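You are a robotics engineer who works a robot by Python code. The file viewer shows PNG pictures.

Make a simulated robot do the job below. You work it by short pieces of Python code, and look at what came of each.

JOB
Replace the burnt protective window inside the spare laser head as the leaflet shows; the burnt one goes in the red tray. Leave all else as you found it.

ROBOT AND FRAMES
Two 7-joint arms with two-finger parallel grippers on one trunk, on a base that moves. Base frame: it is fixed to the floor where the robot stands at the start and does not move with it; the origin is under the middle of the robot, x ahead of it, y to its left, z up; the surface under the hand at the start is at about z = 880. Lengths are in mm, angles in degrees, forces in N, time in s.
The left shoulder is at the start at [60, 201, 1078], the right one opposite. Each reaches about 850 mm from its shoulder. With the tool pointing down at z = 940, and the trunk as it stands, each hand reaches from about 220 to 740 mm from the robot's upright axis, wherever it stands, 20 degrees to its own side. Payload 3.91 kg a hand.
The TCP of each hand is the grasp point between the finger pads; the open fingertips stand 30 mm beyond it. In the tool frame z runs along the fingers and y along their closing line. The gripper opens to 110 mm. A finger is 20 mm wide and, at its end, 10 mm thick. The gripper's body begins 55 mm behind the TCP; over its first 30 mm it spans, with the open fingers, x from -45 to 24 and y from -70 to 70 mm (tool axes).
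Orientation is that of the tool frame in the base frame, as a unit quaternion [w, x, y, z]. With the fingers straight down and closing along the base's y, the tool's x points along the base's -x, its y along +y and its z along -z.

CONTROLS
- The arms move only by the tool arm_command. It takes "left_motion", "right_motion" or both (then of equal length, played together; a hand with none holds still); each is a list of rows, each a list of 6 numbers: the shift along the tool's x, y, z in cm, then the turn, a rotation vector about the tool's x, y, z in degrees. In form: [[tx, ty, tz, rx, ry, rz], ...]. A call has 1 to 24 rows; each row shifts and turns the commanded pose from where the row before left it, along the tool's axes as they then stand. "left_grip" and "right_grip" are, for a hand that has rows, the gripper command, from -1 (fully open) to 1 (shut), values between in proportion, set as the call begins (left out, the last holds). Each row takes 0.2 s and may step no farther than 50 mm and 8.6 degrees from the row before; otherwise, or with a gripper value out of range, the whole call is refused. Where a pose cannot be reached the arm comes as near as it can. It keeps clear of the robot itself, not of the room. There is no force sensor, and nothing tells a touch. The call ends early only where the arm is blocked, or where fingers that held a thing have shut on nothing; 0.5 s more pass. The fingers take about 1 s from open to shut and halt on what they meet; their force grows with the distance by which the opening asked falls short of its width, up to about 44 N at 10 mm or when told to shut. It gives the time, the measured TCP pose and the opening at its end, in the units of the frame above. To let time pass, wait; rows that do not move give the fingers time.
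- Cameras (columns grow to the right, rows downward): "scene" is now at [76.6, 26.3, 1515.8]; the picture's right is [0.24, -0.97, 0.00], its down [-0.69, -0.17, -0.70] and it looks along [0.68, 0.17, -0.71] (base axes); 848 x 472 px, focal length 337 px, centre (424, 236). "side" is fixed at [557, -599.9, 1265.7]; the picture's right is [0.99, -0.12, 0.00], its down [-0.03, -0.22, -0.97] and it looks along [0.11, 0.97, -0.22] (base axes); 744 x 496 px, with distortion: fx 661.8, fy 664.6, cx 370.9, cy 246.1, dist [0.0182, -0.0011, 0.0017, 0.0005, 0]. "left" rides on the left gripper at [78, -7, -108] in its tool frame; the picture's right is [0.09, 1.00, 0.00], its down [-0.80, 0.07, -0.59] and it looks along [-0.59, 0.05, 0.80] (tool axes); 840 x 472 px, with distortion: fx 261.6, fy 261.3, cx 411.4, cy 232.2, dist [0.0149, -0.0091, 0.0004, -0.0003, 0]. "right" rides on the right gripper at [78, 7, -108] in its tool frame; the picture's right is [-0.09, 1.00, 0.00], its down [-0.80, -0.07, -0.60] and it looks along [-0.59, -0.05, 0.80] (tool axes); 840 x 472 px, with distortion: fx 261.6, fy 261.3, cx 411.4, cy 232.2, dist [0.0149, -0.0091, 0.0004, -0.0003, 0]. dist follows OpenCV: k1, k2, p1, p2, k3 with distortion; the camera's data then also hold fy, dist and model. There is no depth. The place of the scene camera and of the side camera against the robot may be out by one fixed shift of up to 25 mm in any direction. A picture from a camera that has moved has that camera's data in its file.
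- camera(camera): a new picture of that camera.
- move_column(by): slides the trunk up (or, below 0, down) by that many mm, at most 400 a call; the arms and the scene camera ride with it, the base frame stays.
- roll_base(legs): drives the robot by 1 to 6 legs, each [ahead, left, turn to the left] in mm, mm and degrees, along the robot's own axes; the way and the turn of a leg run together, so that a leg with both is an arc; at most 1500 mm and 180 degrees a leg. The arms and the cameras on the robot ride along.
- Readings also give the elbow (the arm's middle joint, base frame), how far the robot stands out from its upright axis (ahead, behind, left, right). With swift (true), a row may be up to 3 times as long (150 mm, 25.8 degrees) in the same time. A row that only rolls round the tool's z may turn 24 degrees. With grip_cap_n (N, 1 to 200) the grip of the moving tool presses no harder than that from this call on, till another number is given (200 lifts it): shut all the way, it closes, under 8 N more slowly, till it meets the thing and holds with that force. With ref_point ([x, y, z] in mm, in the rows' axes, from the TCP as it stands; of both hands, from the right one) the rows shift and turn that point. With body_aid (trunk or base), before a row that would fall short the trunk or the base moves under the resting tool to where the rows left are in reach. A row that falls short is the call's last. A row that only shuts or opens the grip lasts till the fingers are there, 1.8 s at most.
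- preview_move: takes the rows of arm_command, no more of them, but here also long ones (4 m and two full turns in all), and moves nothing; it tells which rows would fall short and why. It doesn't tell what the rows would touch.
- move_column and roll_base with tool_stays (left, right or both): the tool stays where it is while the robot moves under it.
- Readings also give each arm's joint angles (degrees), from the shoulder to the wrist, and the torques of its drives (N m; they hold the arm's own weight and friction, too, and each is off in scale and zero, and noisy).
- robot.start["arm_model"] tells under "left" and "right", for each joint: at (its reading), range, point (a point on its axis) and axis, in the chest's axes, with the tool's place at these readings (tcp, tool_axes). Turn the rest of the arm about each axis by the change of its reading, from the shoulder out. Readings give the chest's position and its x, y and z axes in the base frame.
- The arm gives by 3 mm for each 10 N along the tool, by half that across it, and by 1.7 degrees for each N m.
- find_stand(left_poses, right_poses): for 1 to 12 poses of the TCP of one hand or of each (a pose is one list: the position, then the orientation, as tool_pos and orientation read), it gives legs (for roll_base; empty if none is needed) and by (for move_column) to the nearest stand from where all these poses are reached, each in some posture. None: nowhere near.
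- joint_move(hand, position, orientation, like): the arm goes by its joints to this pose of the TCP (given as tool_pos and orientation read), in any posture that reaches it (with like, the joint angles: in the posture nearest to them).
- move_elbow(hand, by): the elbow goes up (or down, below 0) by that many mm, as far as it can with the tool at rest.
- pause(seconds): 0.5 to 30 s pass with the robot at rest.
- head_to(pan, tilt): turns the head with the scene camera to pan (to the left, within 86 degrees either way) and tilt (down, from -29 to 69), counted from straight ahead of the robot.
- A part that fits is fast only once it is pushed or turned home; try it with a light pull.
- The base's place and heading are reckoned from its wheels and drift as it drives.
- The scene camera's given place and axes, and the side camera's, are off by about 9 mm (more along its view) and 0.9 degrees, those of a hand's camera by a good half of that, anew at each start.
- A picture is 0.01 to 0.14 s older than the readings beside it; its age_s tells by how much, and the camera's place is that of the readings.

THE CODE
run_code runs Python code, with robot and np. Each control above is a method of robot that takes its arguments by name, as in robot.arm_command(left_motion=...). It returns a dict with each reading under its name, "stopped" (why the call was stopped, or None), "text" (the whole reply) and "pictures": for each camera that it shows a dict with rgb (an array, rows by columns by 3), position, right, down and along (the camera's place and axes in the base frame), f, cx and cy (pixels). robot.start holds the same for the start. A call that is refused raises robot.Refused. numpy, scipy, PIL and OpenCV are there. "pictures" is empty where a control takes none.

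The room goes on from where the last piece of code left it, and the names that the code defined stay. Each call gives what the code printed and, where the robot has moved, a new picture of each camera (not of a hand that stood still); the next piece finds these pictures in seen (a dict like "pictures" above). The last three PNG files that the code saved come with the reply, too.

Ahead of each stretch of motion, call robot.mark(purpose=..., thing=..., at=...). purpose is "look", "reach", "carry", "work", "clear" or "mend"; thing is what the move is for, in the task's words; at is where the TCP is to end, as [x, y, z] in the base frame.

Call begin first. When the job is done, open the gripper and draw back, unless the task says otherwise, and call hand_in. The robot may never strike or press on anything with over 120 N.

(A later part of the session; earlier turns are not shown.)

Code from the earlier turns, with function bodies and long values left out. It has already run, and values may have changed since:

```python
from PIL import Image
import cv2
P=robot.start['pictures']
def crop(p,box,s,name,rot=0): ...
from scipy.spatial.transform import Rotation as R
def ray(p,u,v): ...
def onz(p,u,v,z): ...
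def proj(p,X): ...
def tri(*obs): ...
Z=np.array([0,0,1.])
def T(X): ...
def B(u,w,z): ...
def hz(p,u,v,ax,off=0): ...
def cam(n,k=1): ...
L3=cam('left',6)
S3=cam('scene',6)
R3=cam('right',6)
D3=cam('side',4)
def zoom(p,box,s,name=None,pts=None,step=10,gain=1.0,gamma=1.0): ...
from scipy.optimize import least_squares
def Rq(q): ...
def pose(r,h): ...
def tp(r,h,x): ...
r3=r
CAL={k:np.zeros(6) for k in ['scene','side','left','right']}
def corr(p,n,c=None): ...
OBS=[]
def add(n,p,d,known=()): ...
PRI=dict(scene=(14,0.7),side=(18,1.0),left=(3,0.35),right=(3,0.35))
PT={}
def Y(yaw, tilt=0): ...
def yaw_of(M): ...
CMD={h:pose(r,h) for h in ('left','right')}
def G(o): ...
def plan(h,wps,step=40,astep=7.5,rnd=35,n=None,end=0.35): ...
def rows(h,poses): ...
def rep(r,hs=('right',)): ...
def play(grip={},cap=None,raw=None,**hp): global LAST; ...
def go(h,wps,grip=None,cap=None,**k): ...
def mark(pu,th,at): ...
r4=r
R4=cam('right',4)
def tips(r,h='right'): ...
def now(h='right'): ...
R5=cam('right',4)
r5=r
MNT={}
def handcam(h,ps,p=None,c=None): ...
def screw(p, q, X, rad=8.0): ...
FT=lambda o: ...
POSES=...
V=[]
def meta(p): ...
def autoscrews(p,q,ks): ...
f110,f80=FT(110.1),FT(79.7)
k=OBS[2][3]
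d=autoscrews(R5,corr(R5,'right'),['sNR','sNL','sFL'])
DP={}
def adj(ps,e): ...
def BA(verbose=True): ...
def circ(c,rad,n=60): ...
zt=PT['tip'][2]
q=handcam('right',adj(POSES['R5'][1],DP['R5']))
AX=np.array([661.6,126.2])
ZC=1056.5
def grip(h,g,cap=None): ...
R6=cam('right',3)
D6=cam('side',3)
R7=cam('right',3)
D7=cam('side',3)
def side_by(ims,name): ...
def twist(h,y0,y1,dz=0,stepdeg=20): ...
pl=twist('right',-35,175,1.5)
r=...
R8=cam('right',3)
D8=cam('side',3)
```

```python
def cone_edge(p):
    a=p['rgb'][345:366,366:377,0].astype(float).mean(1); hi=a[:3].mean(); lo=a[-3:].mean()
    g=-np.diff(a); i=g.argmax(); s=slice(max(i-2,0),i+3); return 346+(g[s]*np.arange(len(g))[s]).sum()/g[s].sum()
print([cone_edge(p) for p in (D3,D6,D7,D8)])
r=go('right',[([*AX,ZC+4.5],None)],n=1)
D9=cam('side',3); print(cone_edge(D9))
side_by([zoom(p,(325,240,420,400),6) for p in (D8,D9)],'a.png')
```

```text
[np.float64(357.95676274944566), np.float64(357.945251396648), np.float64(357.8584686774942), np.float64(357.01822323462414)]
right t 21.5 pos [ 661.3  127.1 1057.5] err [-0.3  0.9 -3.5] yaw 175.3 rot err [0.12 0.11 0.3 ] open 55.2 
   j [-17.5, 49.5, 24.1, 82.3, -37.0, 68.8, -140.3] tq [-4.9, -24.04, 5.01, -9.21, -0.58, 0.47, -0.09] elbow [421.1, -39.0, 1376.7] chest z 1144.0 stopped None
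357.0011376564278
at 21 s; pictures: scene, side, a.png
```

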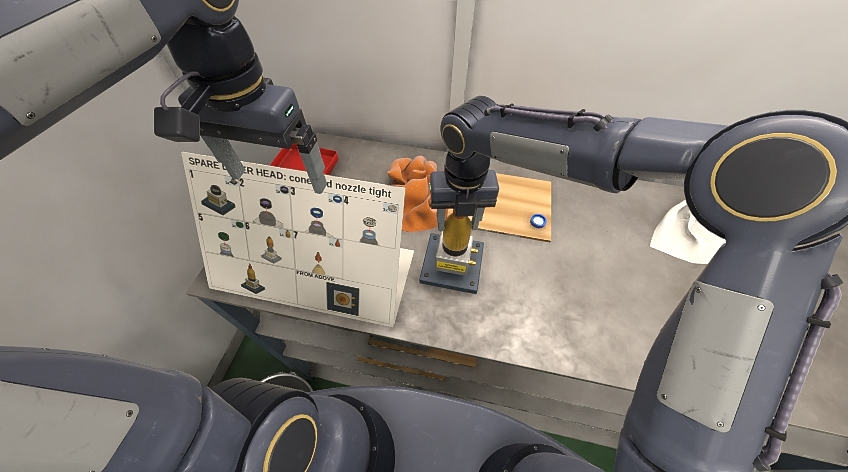

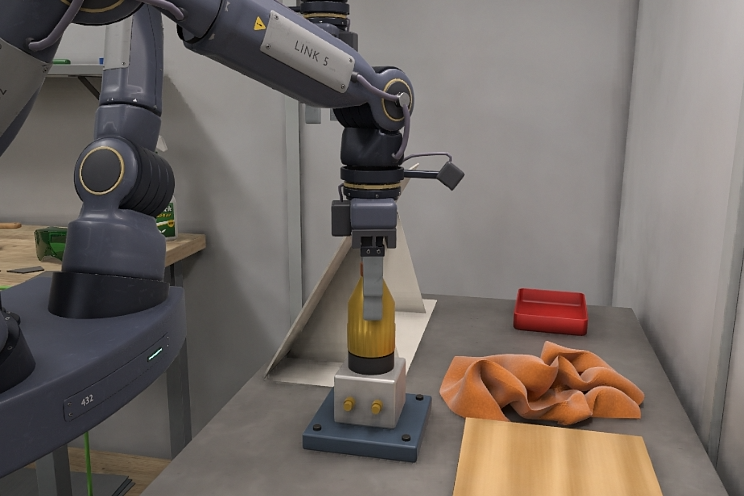

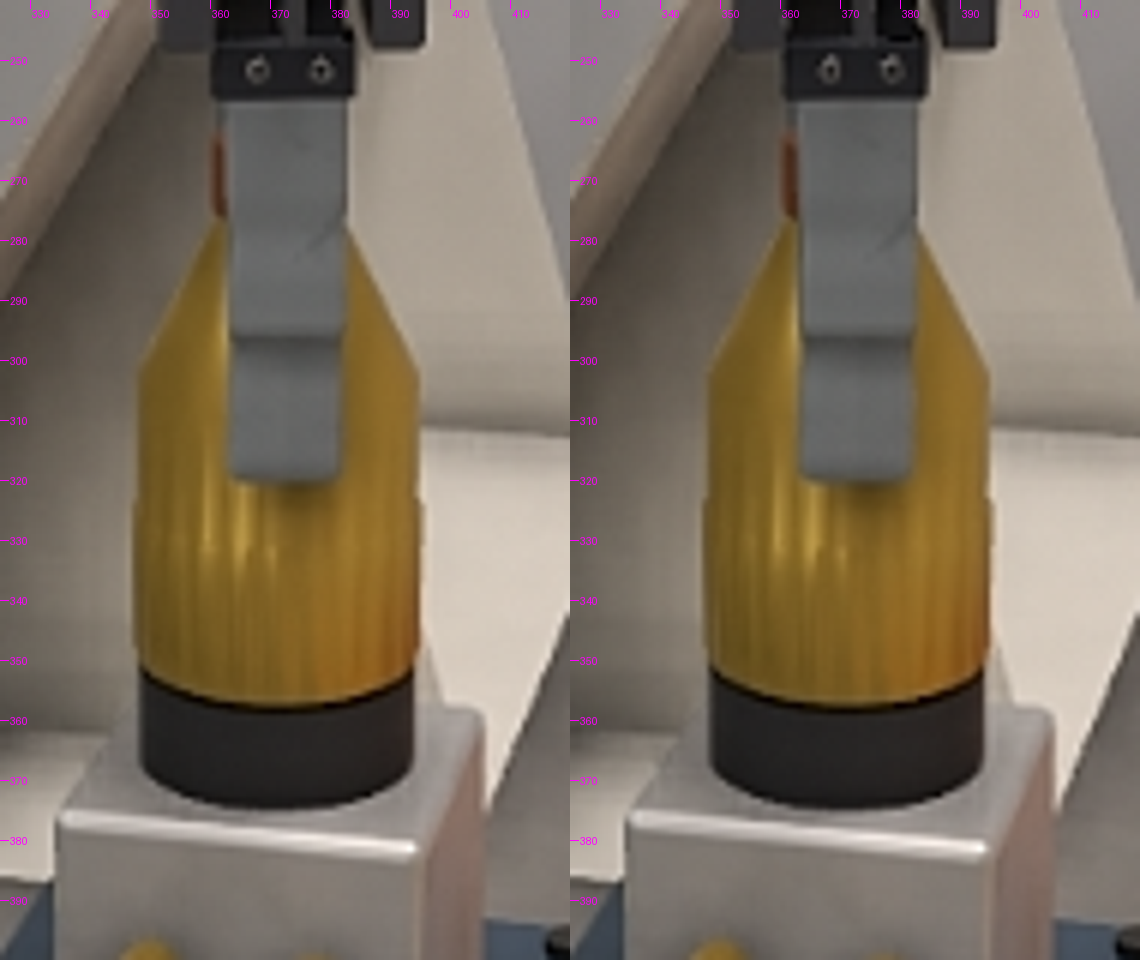

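```python
def regrip(z,y0,y1):
    r=play(grip={'right':G(72)},right=[(np.array([*AX,z]),Y(y0))])
    if r['right_opening']<58: r=grip('right',G(72))
    r=play(right=twist('right',y0,y1,0,23.5))
    return grip('right',1.0)
r=regrip(ZC+1.1,175,-50)
print(cone_edge(cam('side',3)))
pl=twist('right',-50,175,3.3,20)
r=play(right=pl)
R10=cam('right',3);D10=cam('side',3); print(cone_edge(D10))
side_by([zoom(p,(325,240,420,400),6) for p in (D9,D10)],'a.png')
```

```text
right t 23.1 pos [ 659.1  126.8 1058.5] err [-2.5  0.6  0.9] yaw 175.1 rot err [ 0.11 -0.    0.07] open 72.1 
   j [-17.6, 49.4, 24.0, 82.2, -37.0, 68.8, -140.0] tq [-4.58, -16.25, 3.86, -5.5, 0.04, 0.1, -0.11] elbow [421.1, -39.0, 1376.7] chest z 1144.2 stopped None
right t 25.5 pos [ 662.4  128.  1057.3] err [ 0.8  1.8 -0.3] yaw -50.2 rot err [ 0.    0.   -0.16] open 72.1 
   j [-49.0, 50.1, -26.6, 82.3, 3.1, 60.9, 57.9] tq [-3.52, -15.71, 0.58, -5.76, 0.04, 0.05, -0.1] elbow [388.7, 86.8, 1415.0] chest z 1143.4 stopped None
right t 26.8 pos [ 662.4  128.1 1057.5] err [ 0.8  1.9 -0.1] yaw -50.2 rot err [ 0.1  -0.05 -0.16] open 54.9 
   j [-49.0, 50.0, -26.5, 82.4, 3.0, 60.8, 57.9] tq [-3.72, -15.77, 0.09, -5.24, 0.02, 0.71, -0.03] elbow [388.7, 86.8, 1415.0] chest z 1143.4 stopped None
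357.02061855670104
right t 29.6 pos [ 661.8  127.8 1057.6] err [ 0.2  1.6 -3.3] yaw 175.2 rot err [-0.   -0.11  0.19] open 54.9 
   j [-17.3, 49.5, 24.7, 82.5, -37.8, 68.8, -139.5] tq [-4.74, -22.46, 5.09, -7.35, -0.2, 0.89, -0.17] elbow [422.0, -40.4, 1377.2] chest z 1143.9 stopped None
356.05458768873405
at 30 s; pictures: scene, side, a.png
```

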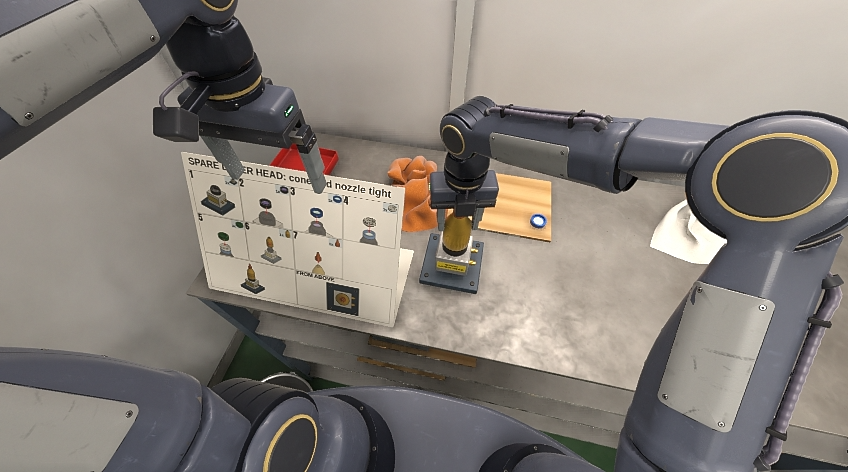

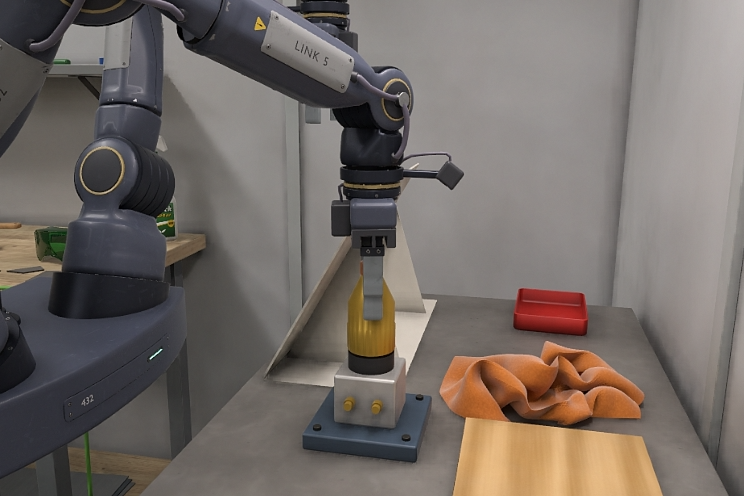

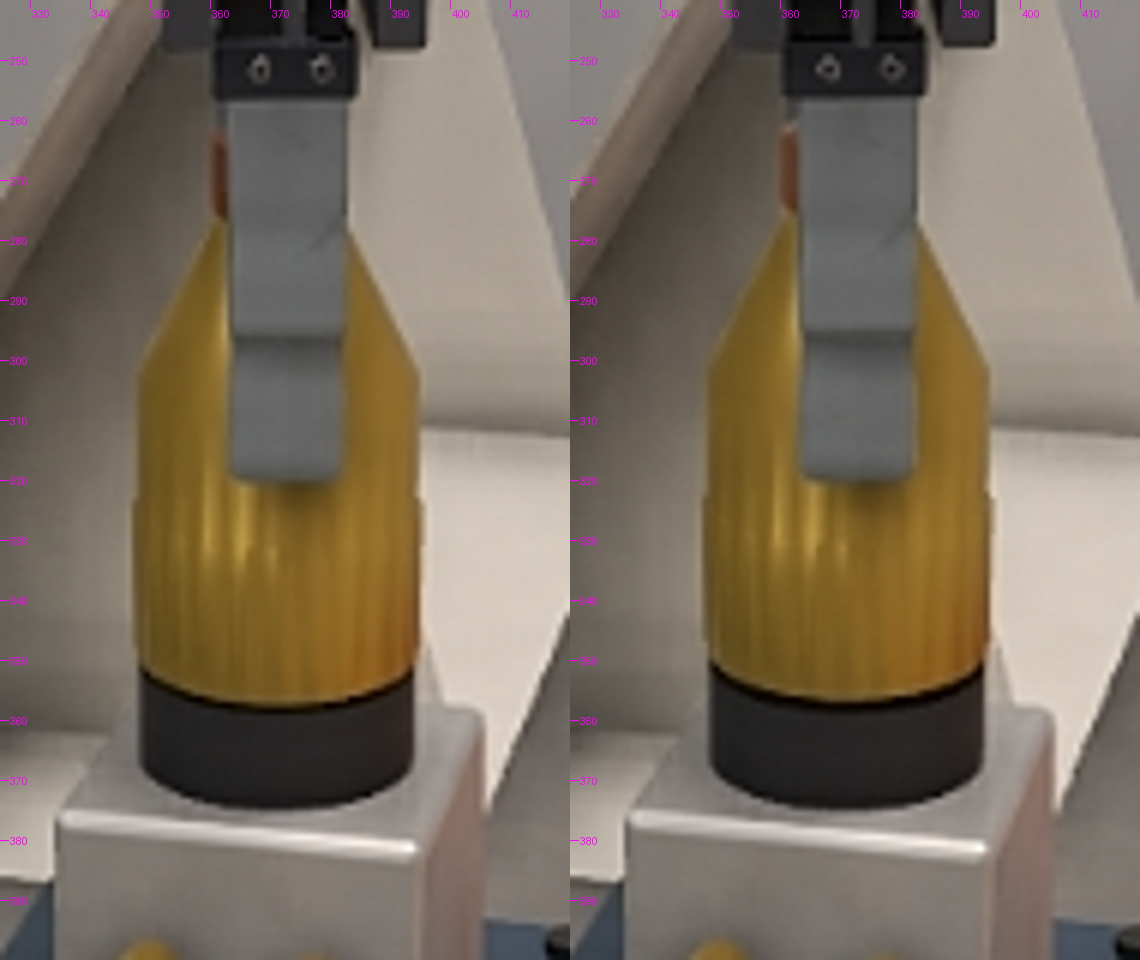

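```python
r=regrip(ZC+2.2,175,-50)
E0=357.95; tot=455; y=-50
for y1,dz in ((65,3.2),(175,0.6)):
    r=play(right=twist('right',y,y1,dz,20)); tot+=y1-y; y=y1
    D11=cam('side',3); e=E0-cone_edge(D11); print(tot,'rise px',e,'expected',tot*1.9/455)
    if e>tot*1.9/455+0.8: break
side_by([zoom(p,(325,240,420,400),6) for p in (D10,D11)],'a.png')
```

```text
right t 30.5 pos [ 661.   126.1 1061.2] err [-0.6 -0.1  2.5] yaw 175.3 rot err [-0.12 -0.22  0.3 ] open 71.7 
   j [-17.3, 49.4, 24.8, 82.2, -37.7, 69.2, -139.8] tq [-4.73, -16.23, 3.76, -5.41, 0.17, 0.15, -0.02] elbow [416.5, -40.0, 1380.1] chest z 1143.5 stopped None
right t 33.1 pos [ 661.7  127.1 1060.2] err [0.1 0.9 1.5] yaw -50.3 rot err [ 0.    0.   -0.31] open 71.7 
   j [-48.7, 49.8, -26.1, 82.2, 2.6, 61.2, 58.4] tq [-3.33, -15.08, 0.56, -6.29, 0.02, 0.13, -0.11] elbow [390.0, 89.1, 1415.3] chest z 1143.1 stopped None
right t 34.3 pos [ 660.4  126.9 1060.1] err [-1.2  0.7  1.4] yaw -50.2 rot err [-0.05 -0.1  -0.16] open 55.2 
   j [-48.7, 49.7, -26.0, 82.2, 2.6, 61.1, 58.2] tq [-3.62, -15.92, 0.36, -5.22, 0.12, 0.64, -0.09] elbow [390.0, 89.1, 1415.3] chest z 1143.1 stopped None
right t 36.0 pos [ 660.5  126.9 1060.6] err [-1.1  0.7 -1.3] yaw 65.3 rot err [0.1  0.06 0.25] open 55.2 
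   j [-32.0, 46.9, 1.0, 82.3, -19.5, 63.3, -41.7] tq [-3.76, -19.69, 2.31, -6.17, -0.19, 1.29, -0.14] elbow [404.0, 16.0, 1408.3] chest z 1143.6 stopped None
570 rise px 1.7941796516956856 expected 2.38021978021978
right t 37.7 pos [ 662.   127.9 1060.1] err [ 0.4  1.7 -2.4] yaw 175.0 rot err [-0.   -0.11 -0.04] open 55.2 
   j [-17.1, 49.5, 25.2, 82.3, -37.9, 69.3, -139.3] tq [-4.51, -18.77, 4.91, -5.23, 0.17, 0.9, -0.15] elbow [422.1, -43.5, 1378.7] chest z 1143.7 stopped None
680 rise px 2.1356343283582078 expected 2.8395604395604397
at 38 s; pictures: scene, side, a.png
```

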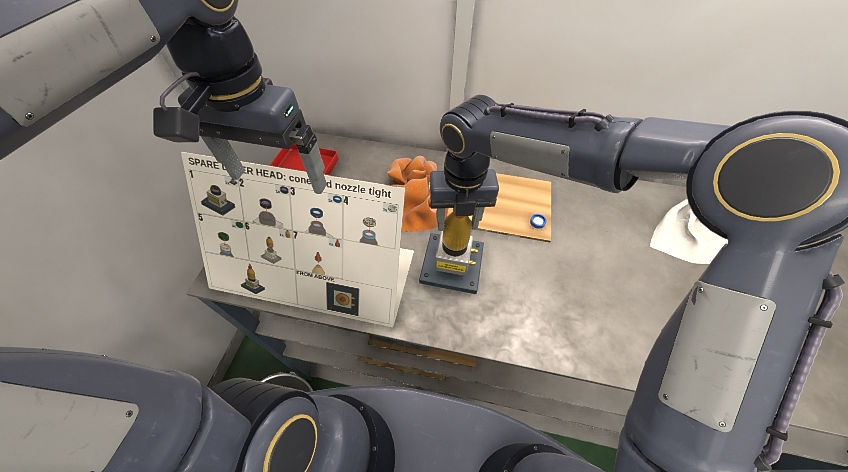

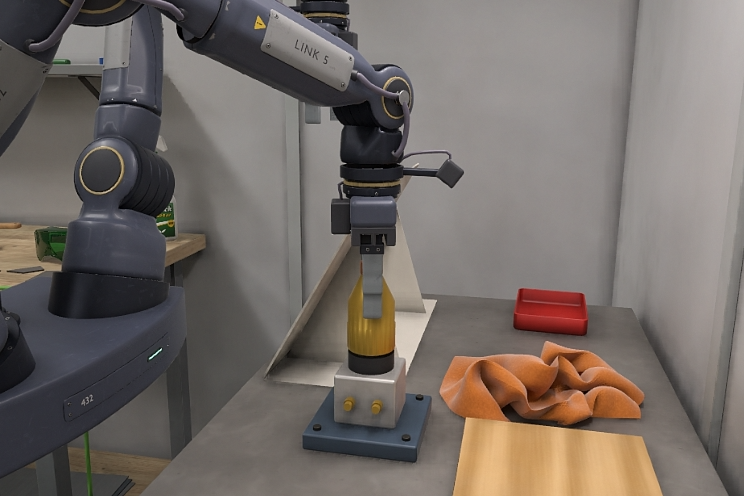

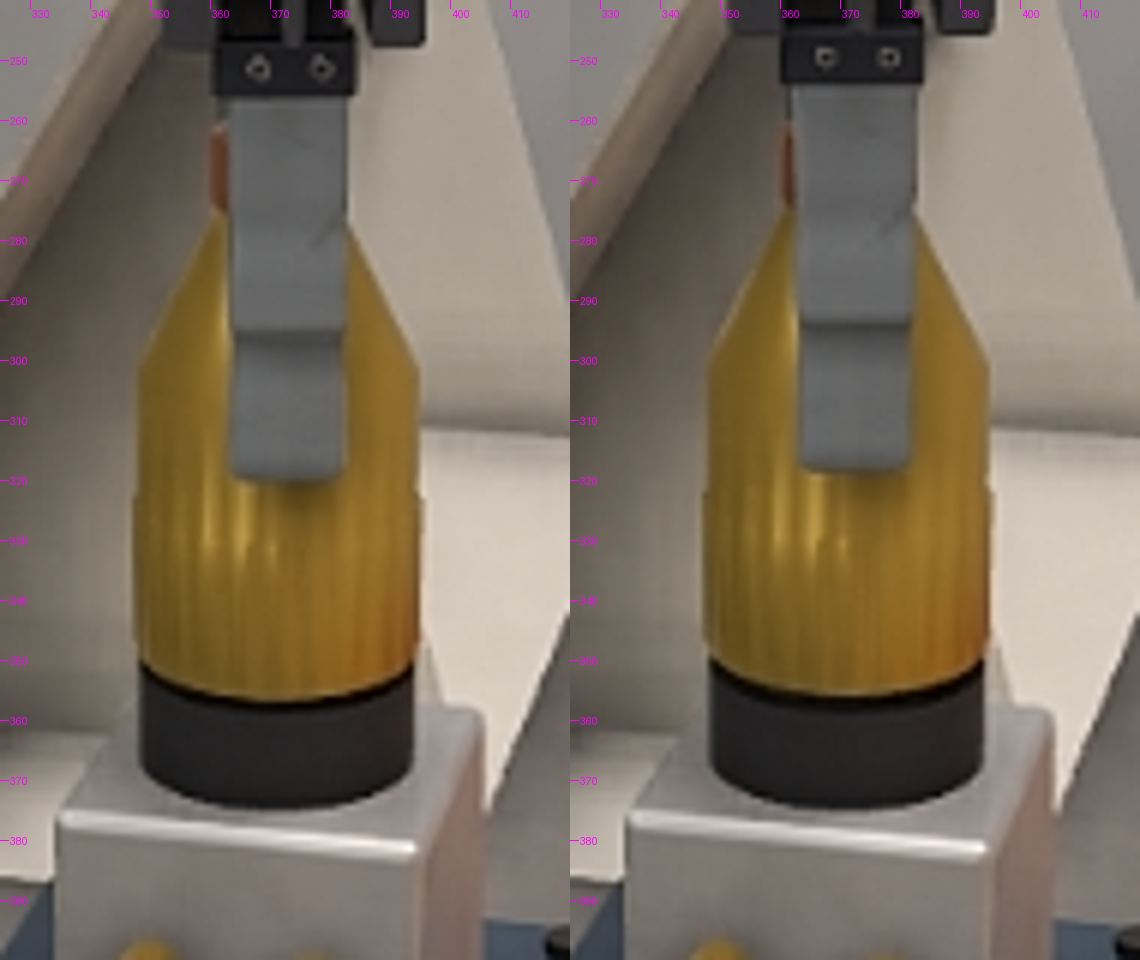

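```python
r=go('right',[(CMD['right'][0]+Z*3.0,None)],n=1)
D12=cam('side',3); print(E0-cone_edge(D12))
side_by([zoom(p,(325,240,420,400),6) for p in (D11,D12)],'a.png')
```

```text
right t 38.0 pos [ 662.   127.9 1060.1] err [ 0.4  1.7 -5.4] yaw 175.0 rot err [ 0.    0.   -0.04] open 55.2 
   j [-17.1, 49.5, 25.3, 82.2, -37.9, 69.4, -139.4] tq [-5.49, -23.85, 5.62, -7.9, -0.03, 0.76, -0.1] elbow [422.1, -43.5, 1378.7] chest z 1143.5 stopped None
2.1534058656575326
at 38 s; pictures: scene, side, a.png
```

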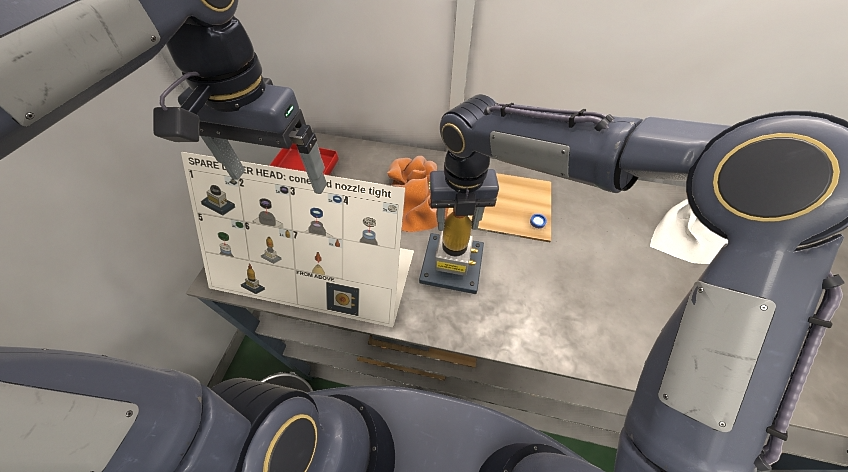

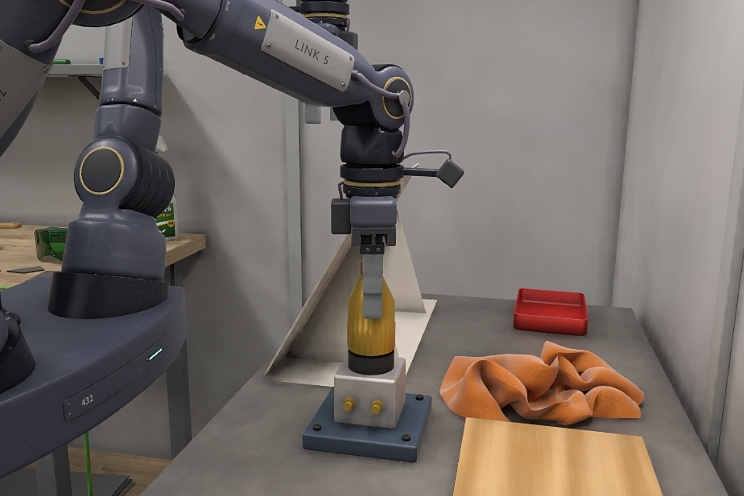

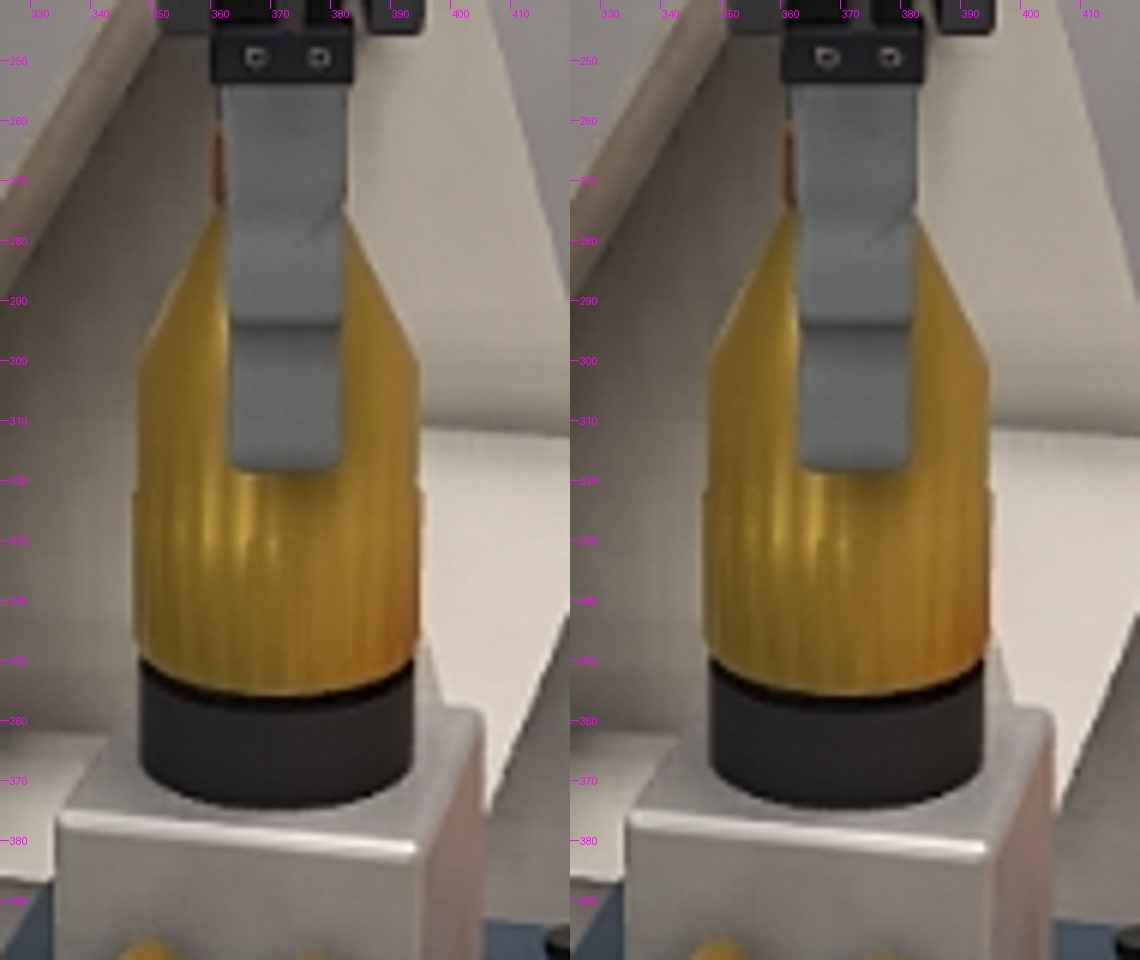

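```python
def cone_rise(p):
    a=p['rgb'].astype(float); yl=(a[...,0]-a[...,2])/(a[...,0]+a[...,2]+1)
    out=[]
    for cols in (slice(351,357),slice(386,392)):
        b=yl[272:312,cols]; lo=np.median(b[:3]); hi=np.median(b[-6:]); out.append(np.clip((b-lo)/(hi-lo),0,1).sum(0).mean())
    return np.round(out,2)
for n,p in (('D3',D3),('D8',D8),('D9',D9),('D10',D10),('D11',D11),('D12',D12)):
    a=p['rgb'].astype(float); b=(a[...,0]-a[...,2])[345:365,354:389]; e=(np.clip(b/b[:4].mean(0),0,1)).sum(0).mean()
    print(n,cone_rise(p),round(e,2),a[352:363,366:377,0].mean(1).round())
R12=cam('right',3)
side_by([zoom(p,(370,110,480,320),4) for p in (R8,R10,R12)],'b.png')
```

```text
D3 [19.98 19.22] 12.42 [126. 125. 124. 122. 121. 110.  51.  39.  40.  39.  40.]
D8 [20.79 19.85] 11.65 [121. 121. 120. 118. 118.  66.  18.  40.  39.  39.  39.]
D9 [20.66 19.81] 11.63 [122. 121. 120. 118. 118.  66.  18.  40.  40.  39.  39.]
D10 [21.7  20.53] 10.8 [120. 119. 118. 119.  89.  14.  20.  40.  40.  39.  39.]
D11 [22.28 21.22] 10.1 [121. 120. 120. 110.  23.  14.  22.  40.  40.  39.  39.]
D12 [22.39 21.37] 10.05 [121. 119. 119. 108.  22.  15.  23.  39.  40.  39.  40.]
at 38 s; pictures: b.png
```

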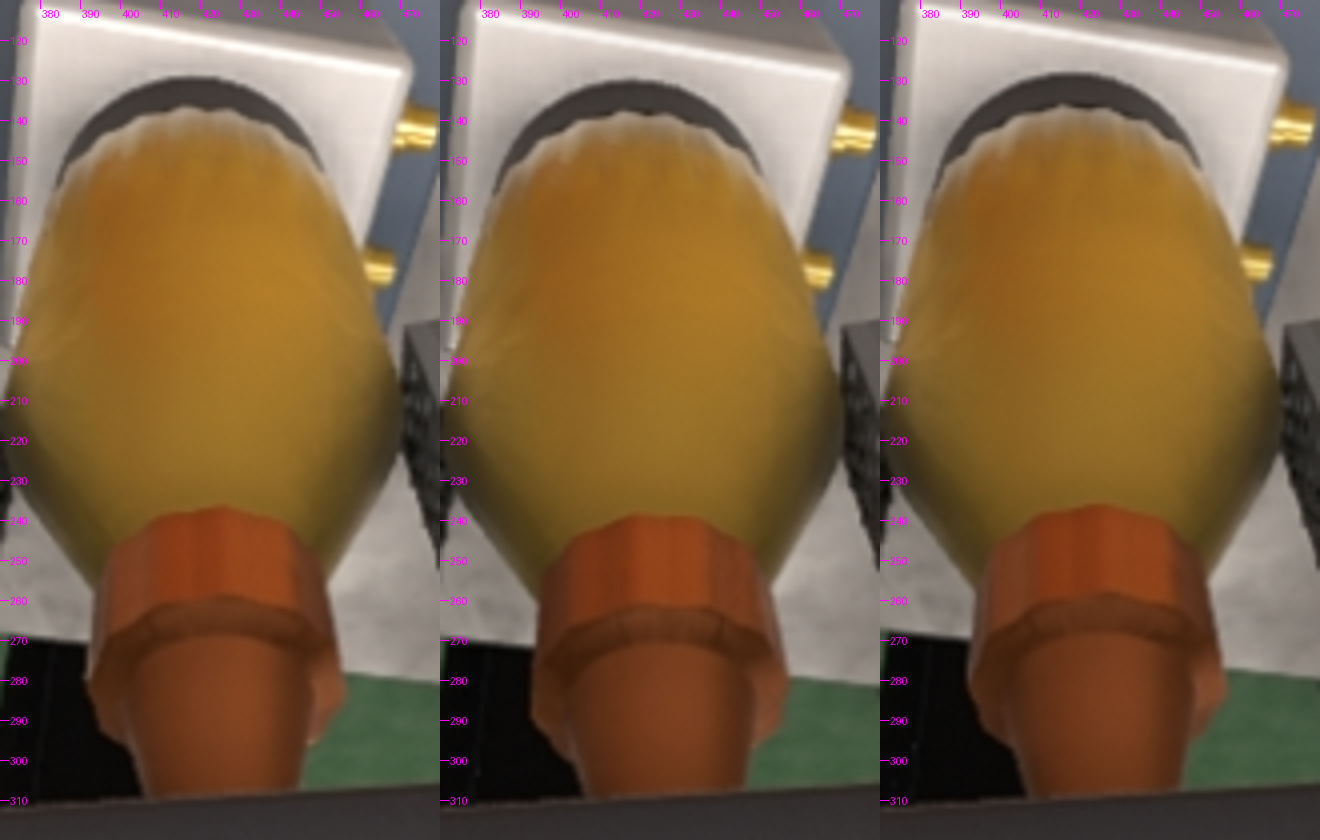

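```python
def rise(p):
    a=p['rgb'].astype(float); b=(a[...,0]-a[...,2])[338:365,354:389]; return -(np.clip(b/b[:4].mean(0)/0.85,0,1)).sum(0).mean()*1.2
RS0=rise(D3); print([rise(p)-RS0 for p in (D8,D10,D11)])
r=regrip(ZC+2.3,175,-50); y=-50
for y1,dz in ((20,4.0),(175,0.6)):
    r=play(right=twist('right',y,y1,dz,18)); tot+=y1-y; y=y1
    D13=cam('side',3); e=rise(D13)-RS0; print(tot,'rise mm',e,'expected',tot*1.5/360)
    if e>tot*1.5/360+0.8: break
side_by([zoom(p,(325,240,420,400),6) for p in (D12,D13)],'a.png')
```

```text
[np.float64(0.9109181685640984), np.float64(1.950528135889865), np.float64(2.8466621910193766)]
right t 38.8 pos [ 662.2  126.4 1058.8] err [0.6 0.2 0. ] yaw 175.0 rot err [ 0.    0.   -0.04] open 72.0 
   j [-17.0, 49.8, 25.2, 82.0, -38.0, 69.4, -139.5] tq [-4.22, -16.62, 3.98, -4.84, 0.09, 0.01, -0.04] elbow [423.1, -42.1, 1372.9] chest z 1143.0 stopped None
right t 41.4 pos [ 662.7  126.7 1059.4] err [1.1 0.5 0.6] yaw -50.2 rot err [-0.16  0.2  -0.21] open 72.0 
   j [-49.1, 50.2, -26.9, 81.7, 3.3, 61.6, 57.8] tq [-3.38, -16.13, 0.57, -5.78, 0.02, 0.05, -0.11] elbow [389.6, 90.7, 1415.6] chest z 1142.5 stopped None
right t 43.1 pos [ 662.3  126.8 1059.7] err [0.7 0.6 0.9] yaw -50.2 rot err [-0.1  -0.21 -0.16] open 55.0 
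   j [-49.2, 50.0, -26.9, 82.1, 3.2, 61.2, 57.8] tq [-3.34, -15.99, -0.06, -6.6, -0.1, -0.03, -0.08] elbow [387.8, 90.1, 1417.2] chest z 1142.5 stopped None
right t 44.5 pos [ 661.8  128.5 1059.9] err [ 0.2  2.3 -2.9] yaw 20.1 rot err [ 0.15 -0.21  0.15] open 55.0 
   j [-38.5, 47.1, -9.3, 82.3, -11.4, 61.9, -2.2] tq [-3.51, -20.32, 1.29, -6.75, -0.39, 0.95, -0.17] elbow [394.1, 43.4, 1411.5] chest z 1143.2 stopped None
750 rise mm 3.1691235759653154 expected 3.125
right t 46.9 pos [ 662.7  127.4 1061.5] err [ 1.1  1.2 -1.9] yaw 175.3 rot err [-0.   -0.11  0.3 ] open 55.0 
   j [-17.6, 49.2, 24.4, 82.3, -37.2, 69.1, -140.1] tq [-3.32, -21.58, 3.9, -6.96, -0.67, 0.68, -0.18] elbow [419.9, -40.0, 1377.5] chest z 1143.5 stopped None
905 rise mm 3.7169326329680246 expected 3.7708333333333335
at 47 s; pictures: scene, side, a.png
```

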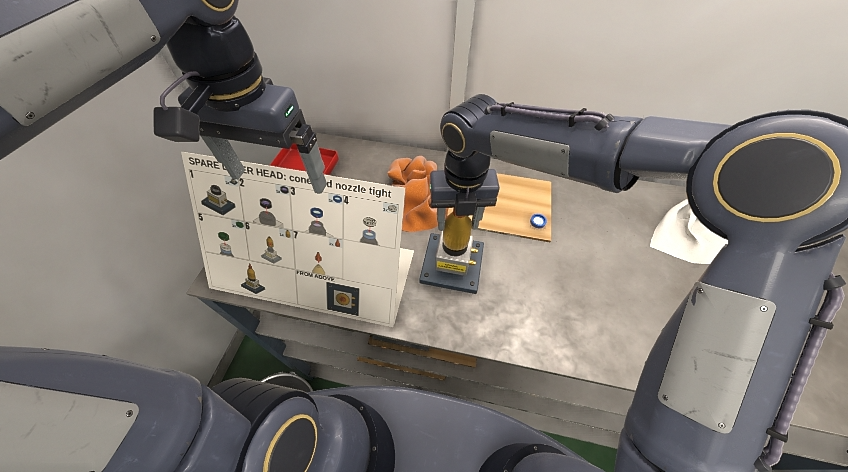

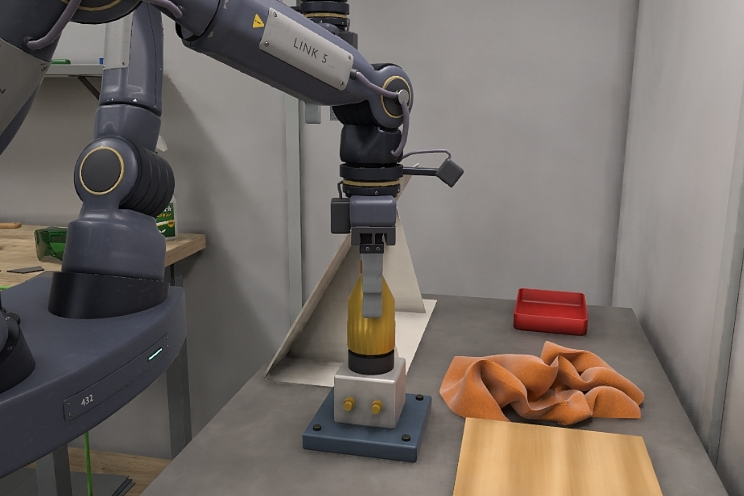

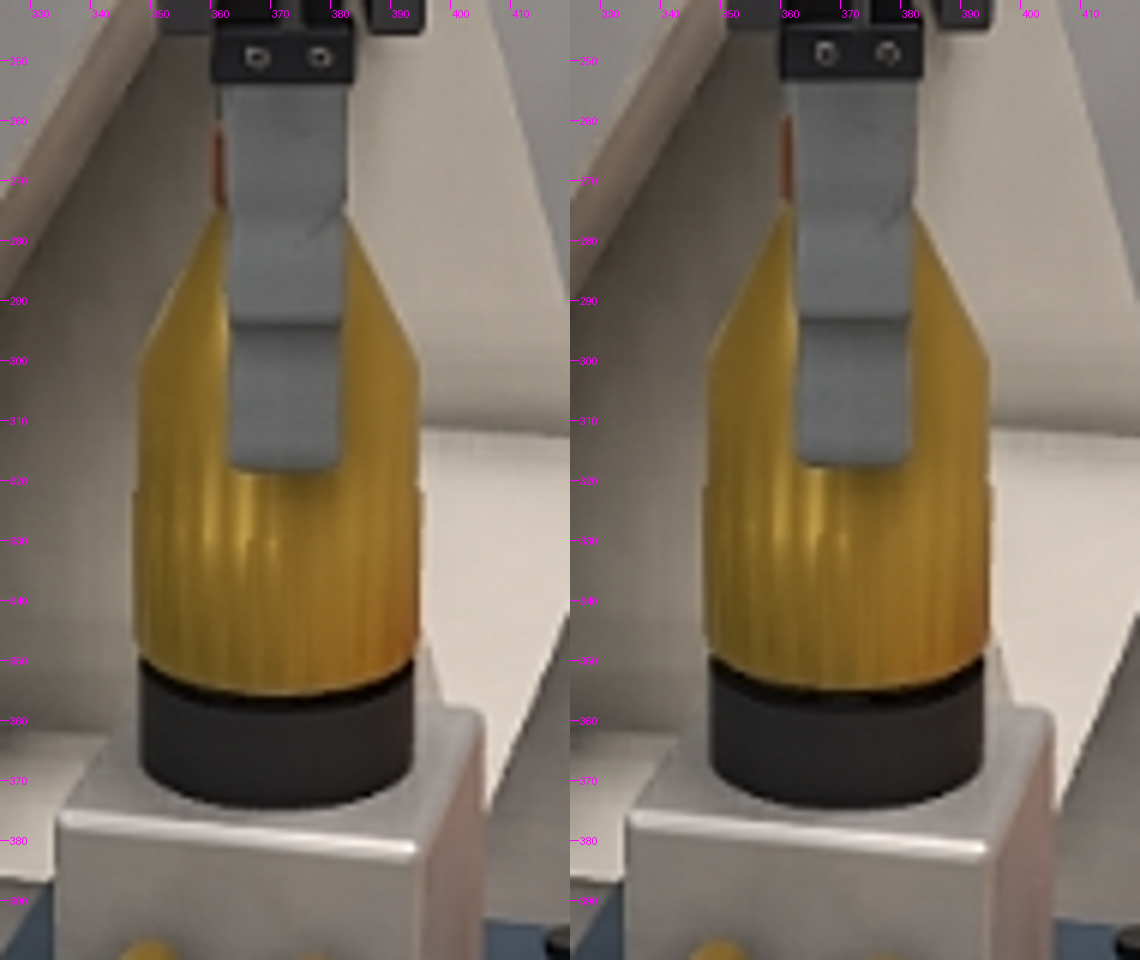

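```python
free=False
for k in range(2):
    zg=ZC-0.5+tot*1.5/360
    r=regrip(zg,175,-50); y=-50; tot_g=tot
    for y1,dz in ((140,5.0),(175,0.2)):
        r=play(right=twist('right',y,y1,dz,19)); tot+=y1-y; y=y1
        D14=cam('side',3); e=rise(D14)-RS0; print(tot,'rise mm',e,'expected',tot*1.5/360)
        if e>tot*1.5/360+0.8: free=True; break
        if r['stopped'] or e<tot*1.5/360-0.5: free=None; break
    if free is not False: break
print(free,zg,tot_g)
side_by([zoom(p,(325,240,420,400),6) for p in (D13,D14)],'a.png')
```

```text
right t 47.7 pos [ 661.3  126.5 1060.9] err [-0.3   0.3   1.13] yaw 175.1 rot err [-0.11  0.    0.07] open 72.0 
   j [-17.6, 49.3, 24.2, 82.2, -37.2, 69.2, -140.0] tq [-4.16, -17.04, 3.96, -4.86, 0.11, 0.03, -0.02] elbow [419.6, -40.1, 1378.2] chest z 1144.2 stopped None
right t 50.2 pos [ 661.   127.5 1061.1] err [-0.6   1.3   1.33] yaw -50.3 rot err [ 0.15  0.06 -0.31] open 72.0 
   j [-49.1, 49.8, -26.8, 82.0, 3.3, 61.5, 57.7] tq [-3.69, -14.67, 0.37, -6.41, 0.04, 0.22, -0.01] elbow [387.7, 89.8, 1413.6] chest z 1143.7 stopped None
right t 51.4 pos [ 660.9  127.9 1060.9] err [-0.7   1.7   1.13] yaw -49.8 rot err [ 0.16 -0.2   0.2 ] open 54.7 
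   j [-49.1, 49.7, -26.7, 82.3, 3.2, 61.1, 57.4] tq [-2.51, -15.99, -0.94, -6.02, -0.47, 0.19, -0.12] elbow [387.2, 88.3, 1416.6] chest z 1143.0 stopped None
right t 53.9 pos [ 661.8  127.5 1064.9] err [0.2  1.3  0.13] yaw 140.1 rot err [-0.08 -0.22  0.12] open 54.7 
   j [-22.4, 47.5, 16.8, 81.9, -31.5, 67.5, -108.6] tq [-4.98, -17.32, 3.73, -6.67, 0.1, 0.13, -0.02] elbow [414.6, -22.3, 1390.2] chest z 1142.4 stopped None
1095 rise mm 7.722265452016661 expected 4.5625
True 1059.7708333333333 905
at 54 s; pictures: scene, right, side, a.png
```

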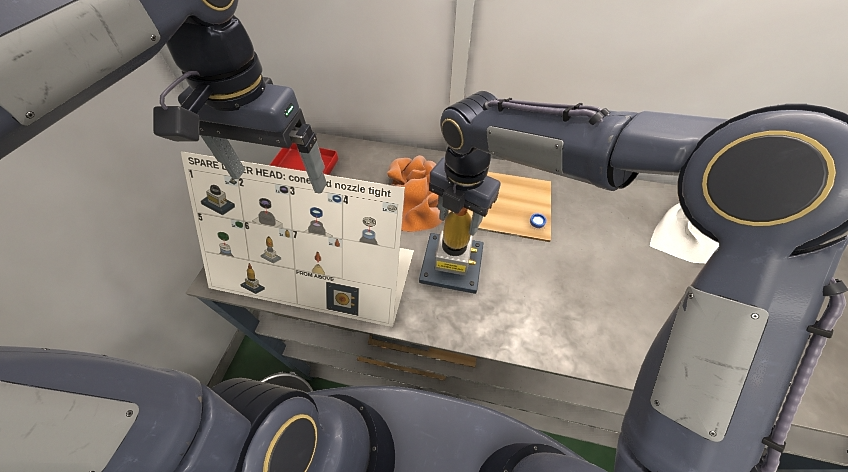

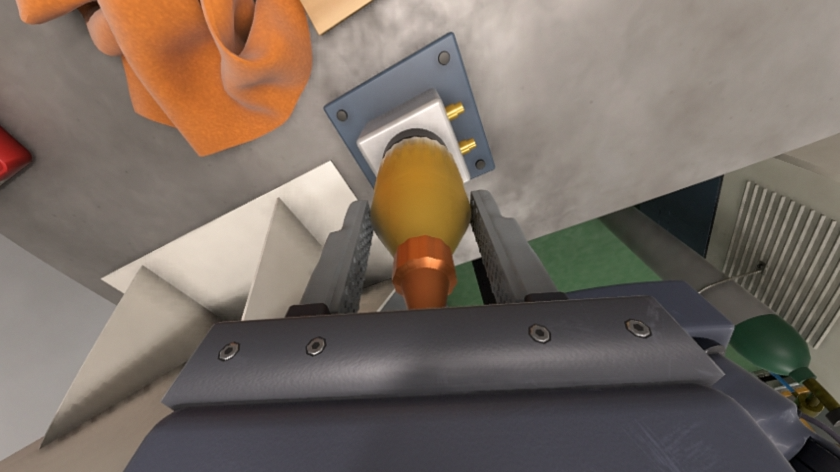

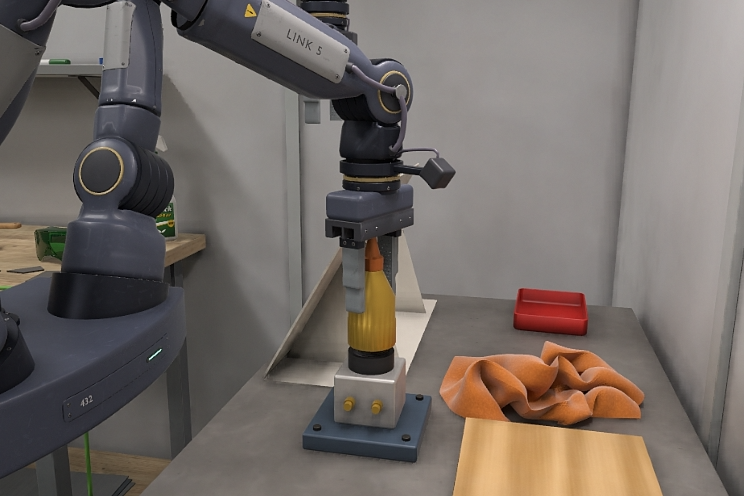

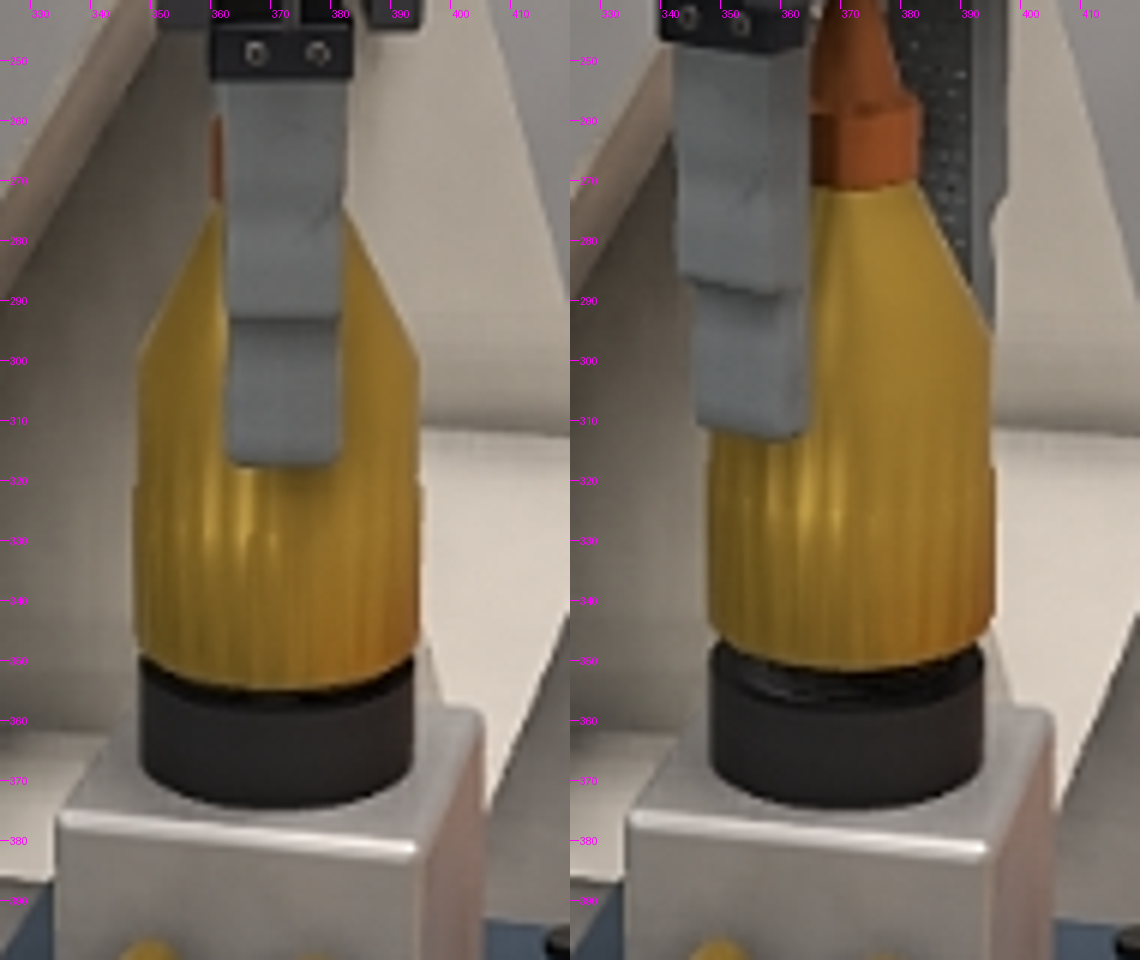

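```python
R14=cam('right',3); POS14=CMD['right']
bu=(PT['bFR']+PT['bFL']-PT['bNR']-PT['bNL']);bu[2]=0;bu/=np.linalg.norm(bu);bw=np.cross(Z,bu); ZB=890.2
def BD(a,b,z): x=PT['bNR']+a*bu+b*bw; return np.array([x[0],x[1],z])
print(np.degrees(np.arctan2(bu[1],bu[0])),(PT['win']-PT['bNR'])@bu,(PT['win']-PT['bNR'])@bw)
CONE=BD(70,212,ZB+77.4)
mark('carry','cone',CONE)
a2=AX+[-0.5,-0.3]
r=go('right',[([*a2,1072],None),([*a2,1135],None)],step=18)
D15=cam('side',4);R15=cam('right',3)
zoom(D15,(325,270,420,390),10,'a.png')
```

```text
-19.428599461370144 46.19234927892197 33.54674987607079
right t 55.5 pos [ 659.8  126.1 1136.1] err [-1.3  0.2  1.1] yaw 139.9 rot err [-0.19 -0.18 -0.13] open 54.7 
   j [-24.0, 43.2, 18.7, 75.7, -29.1, 77.8, -110.5] tq [-4.82, -17.48, 3.81, -6.45, 0.04, 0.09, -0.02] elbow [390.1, -24.9, 1406.0] chest z 1142.3 stopped None
at 56 s; pictures: scene, right, side, a.png
```

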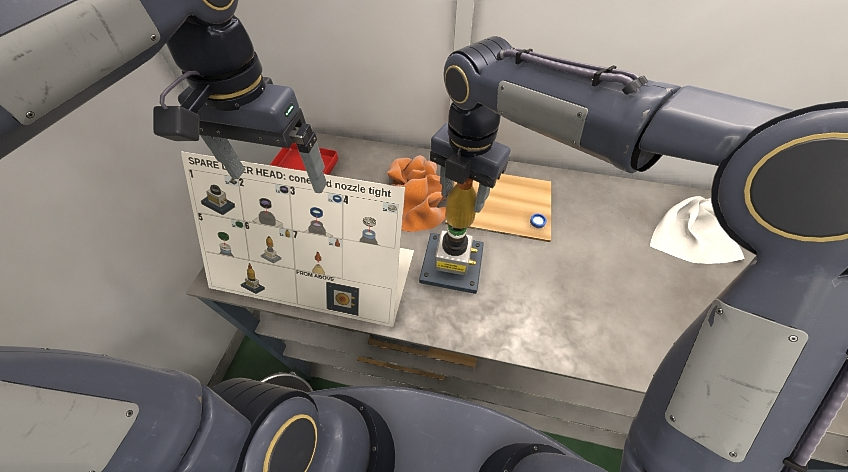

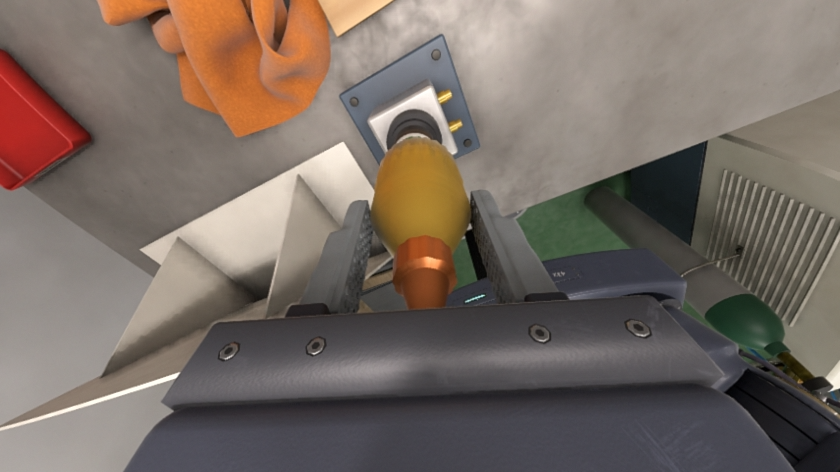

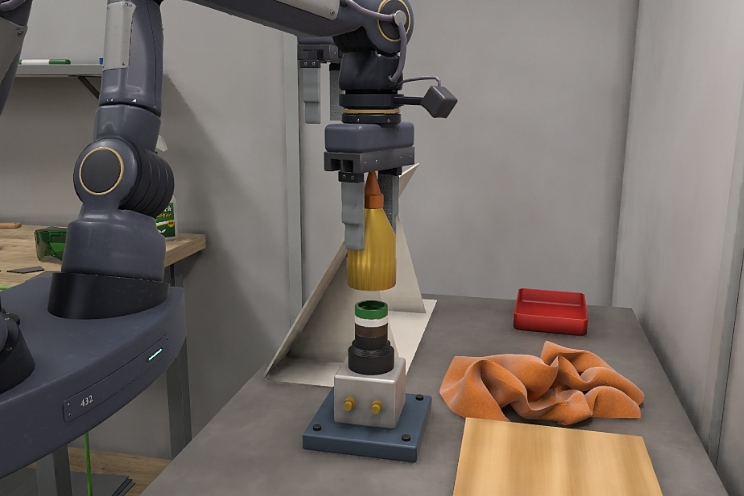

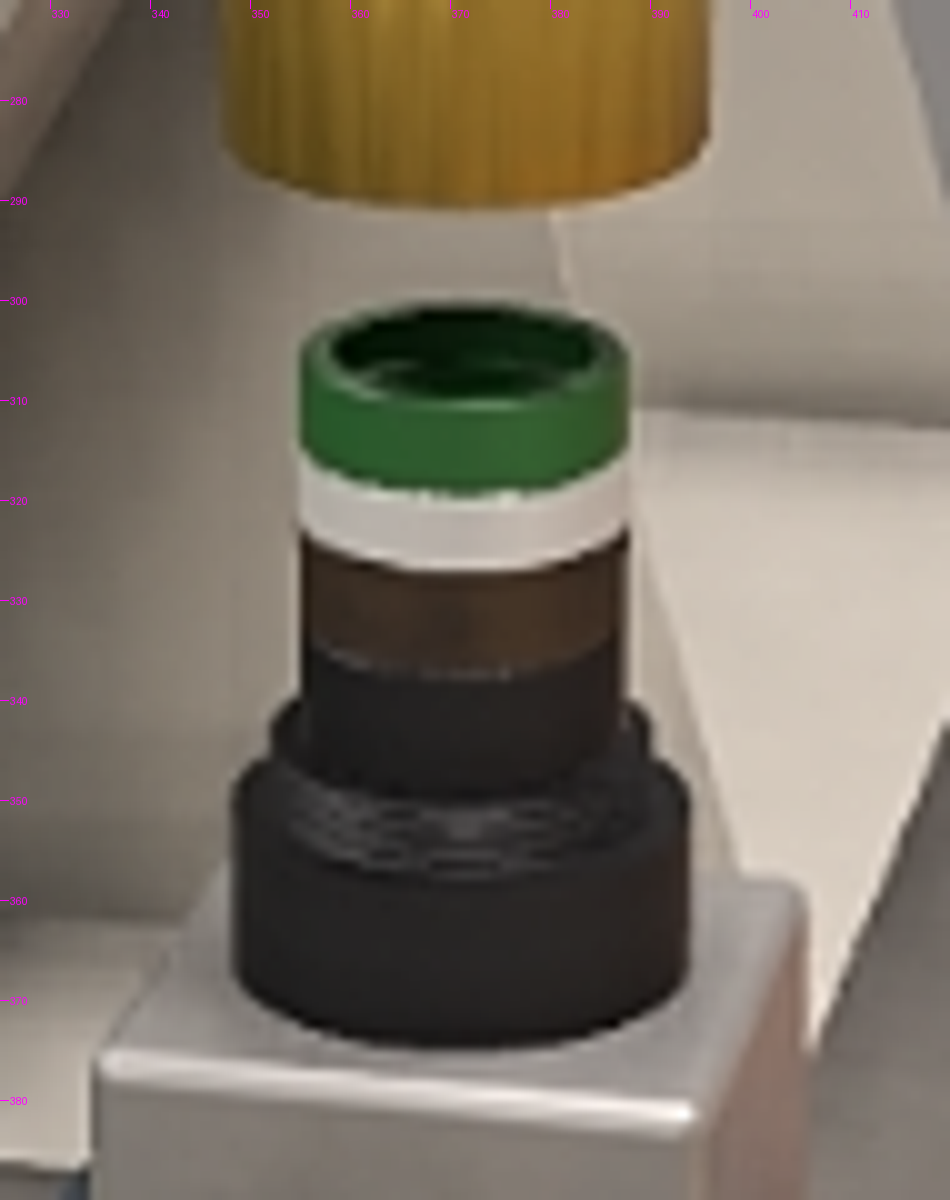

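```python
Dc=corr(D15,'side')
for n,u,v,off in [('green top L',354.9,305.4,0),('green top R',388.1,305.4,0),('green top front',371.5,310.5,19),('green top back',371.5,299.8,-18.5),('g/w',371.5,319.2,19),('w/b',371.5,327.0,19),('b/lens',371.5,337.4,19),('lens bot',371.5,349.6,19),('cone bot',371.8,290.8,27)]:
    print(n,hz(Dc,u,v,AX,off))
mid=np.array([*a2,1135])*0.35+CONE*0.65; mid[2]=1128
r=go('right',[(mid,Y(120)),(CONE+Z*75,Y(110)),(CONE+Z*8,None)],step=36,rnd=45)
D16=cam('side',4);R16=cam('right',3)
print(proj(Dc,CONE-Z*77.4))
zoom(D16,(470,330,620,470),7,'a.png',proj(Dc,np.vstack([circ(CONE-Z*77.4,27),circ(CONE-Z*69.4,27)])))
```

```text
green top L [ 642.67  128.54 1032.88]
green top R [ 680.32  123.88 1033.1 ]
green top front [ 659.19  107.35 1033.18]
green top back [ 663.73  144.58 1033.86]
g/w [ 659.24  107.35 1023.04]
w/b [ 659.29  107.34 1013.9 ]
b/lens [ 659.35  107.33 1001.64]
lens bot [659.42 107.33 987.15]
cone bot [ 658.43   99.39 1058.31]
right t 58.5 pos [828.6  59.2 976. ] err [1.82 1.07 0.4 ] yaw 109.8 rot err [-0.19  0.13 -0.21] open 54.7 
   j [-19.3, 82.2, 9.8, 24.3, -28.8, 82.5, -102.5] tq [-7.17, -25.28, 1.89, -6.62, 0.05, 0.07, -0.04] elbow [517.0, 19.4, 1224.2] chest z 1144.0 stopped None
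[525.22 442.41]
at 59 s; pictures: scene, right, side, a.png
```

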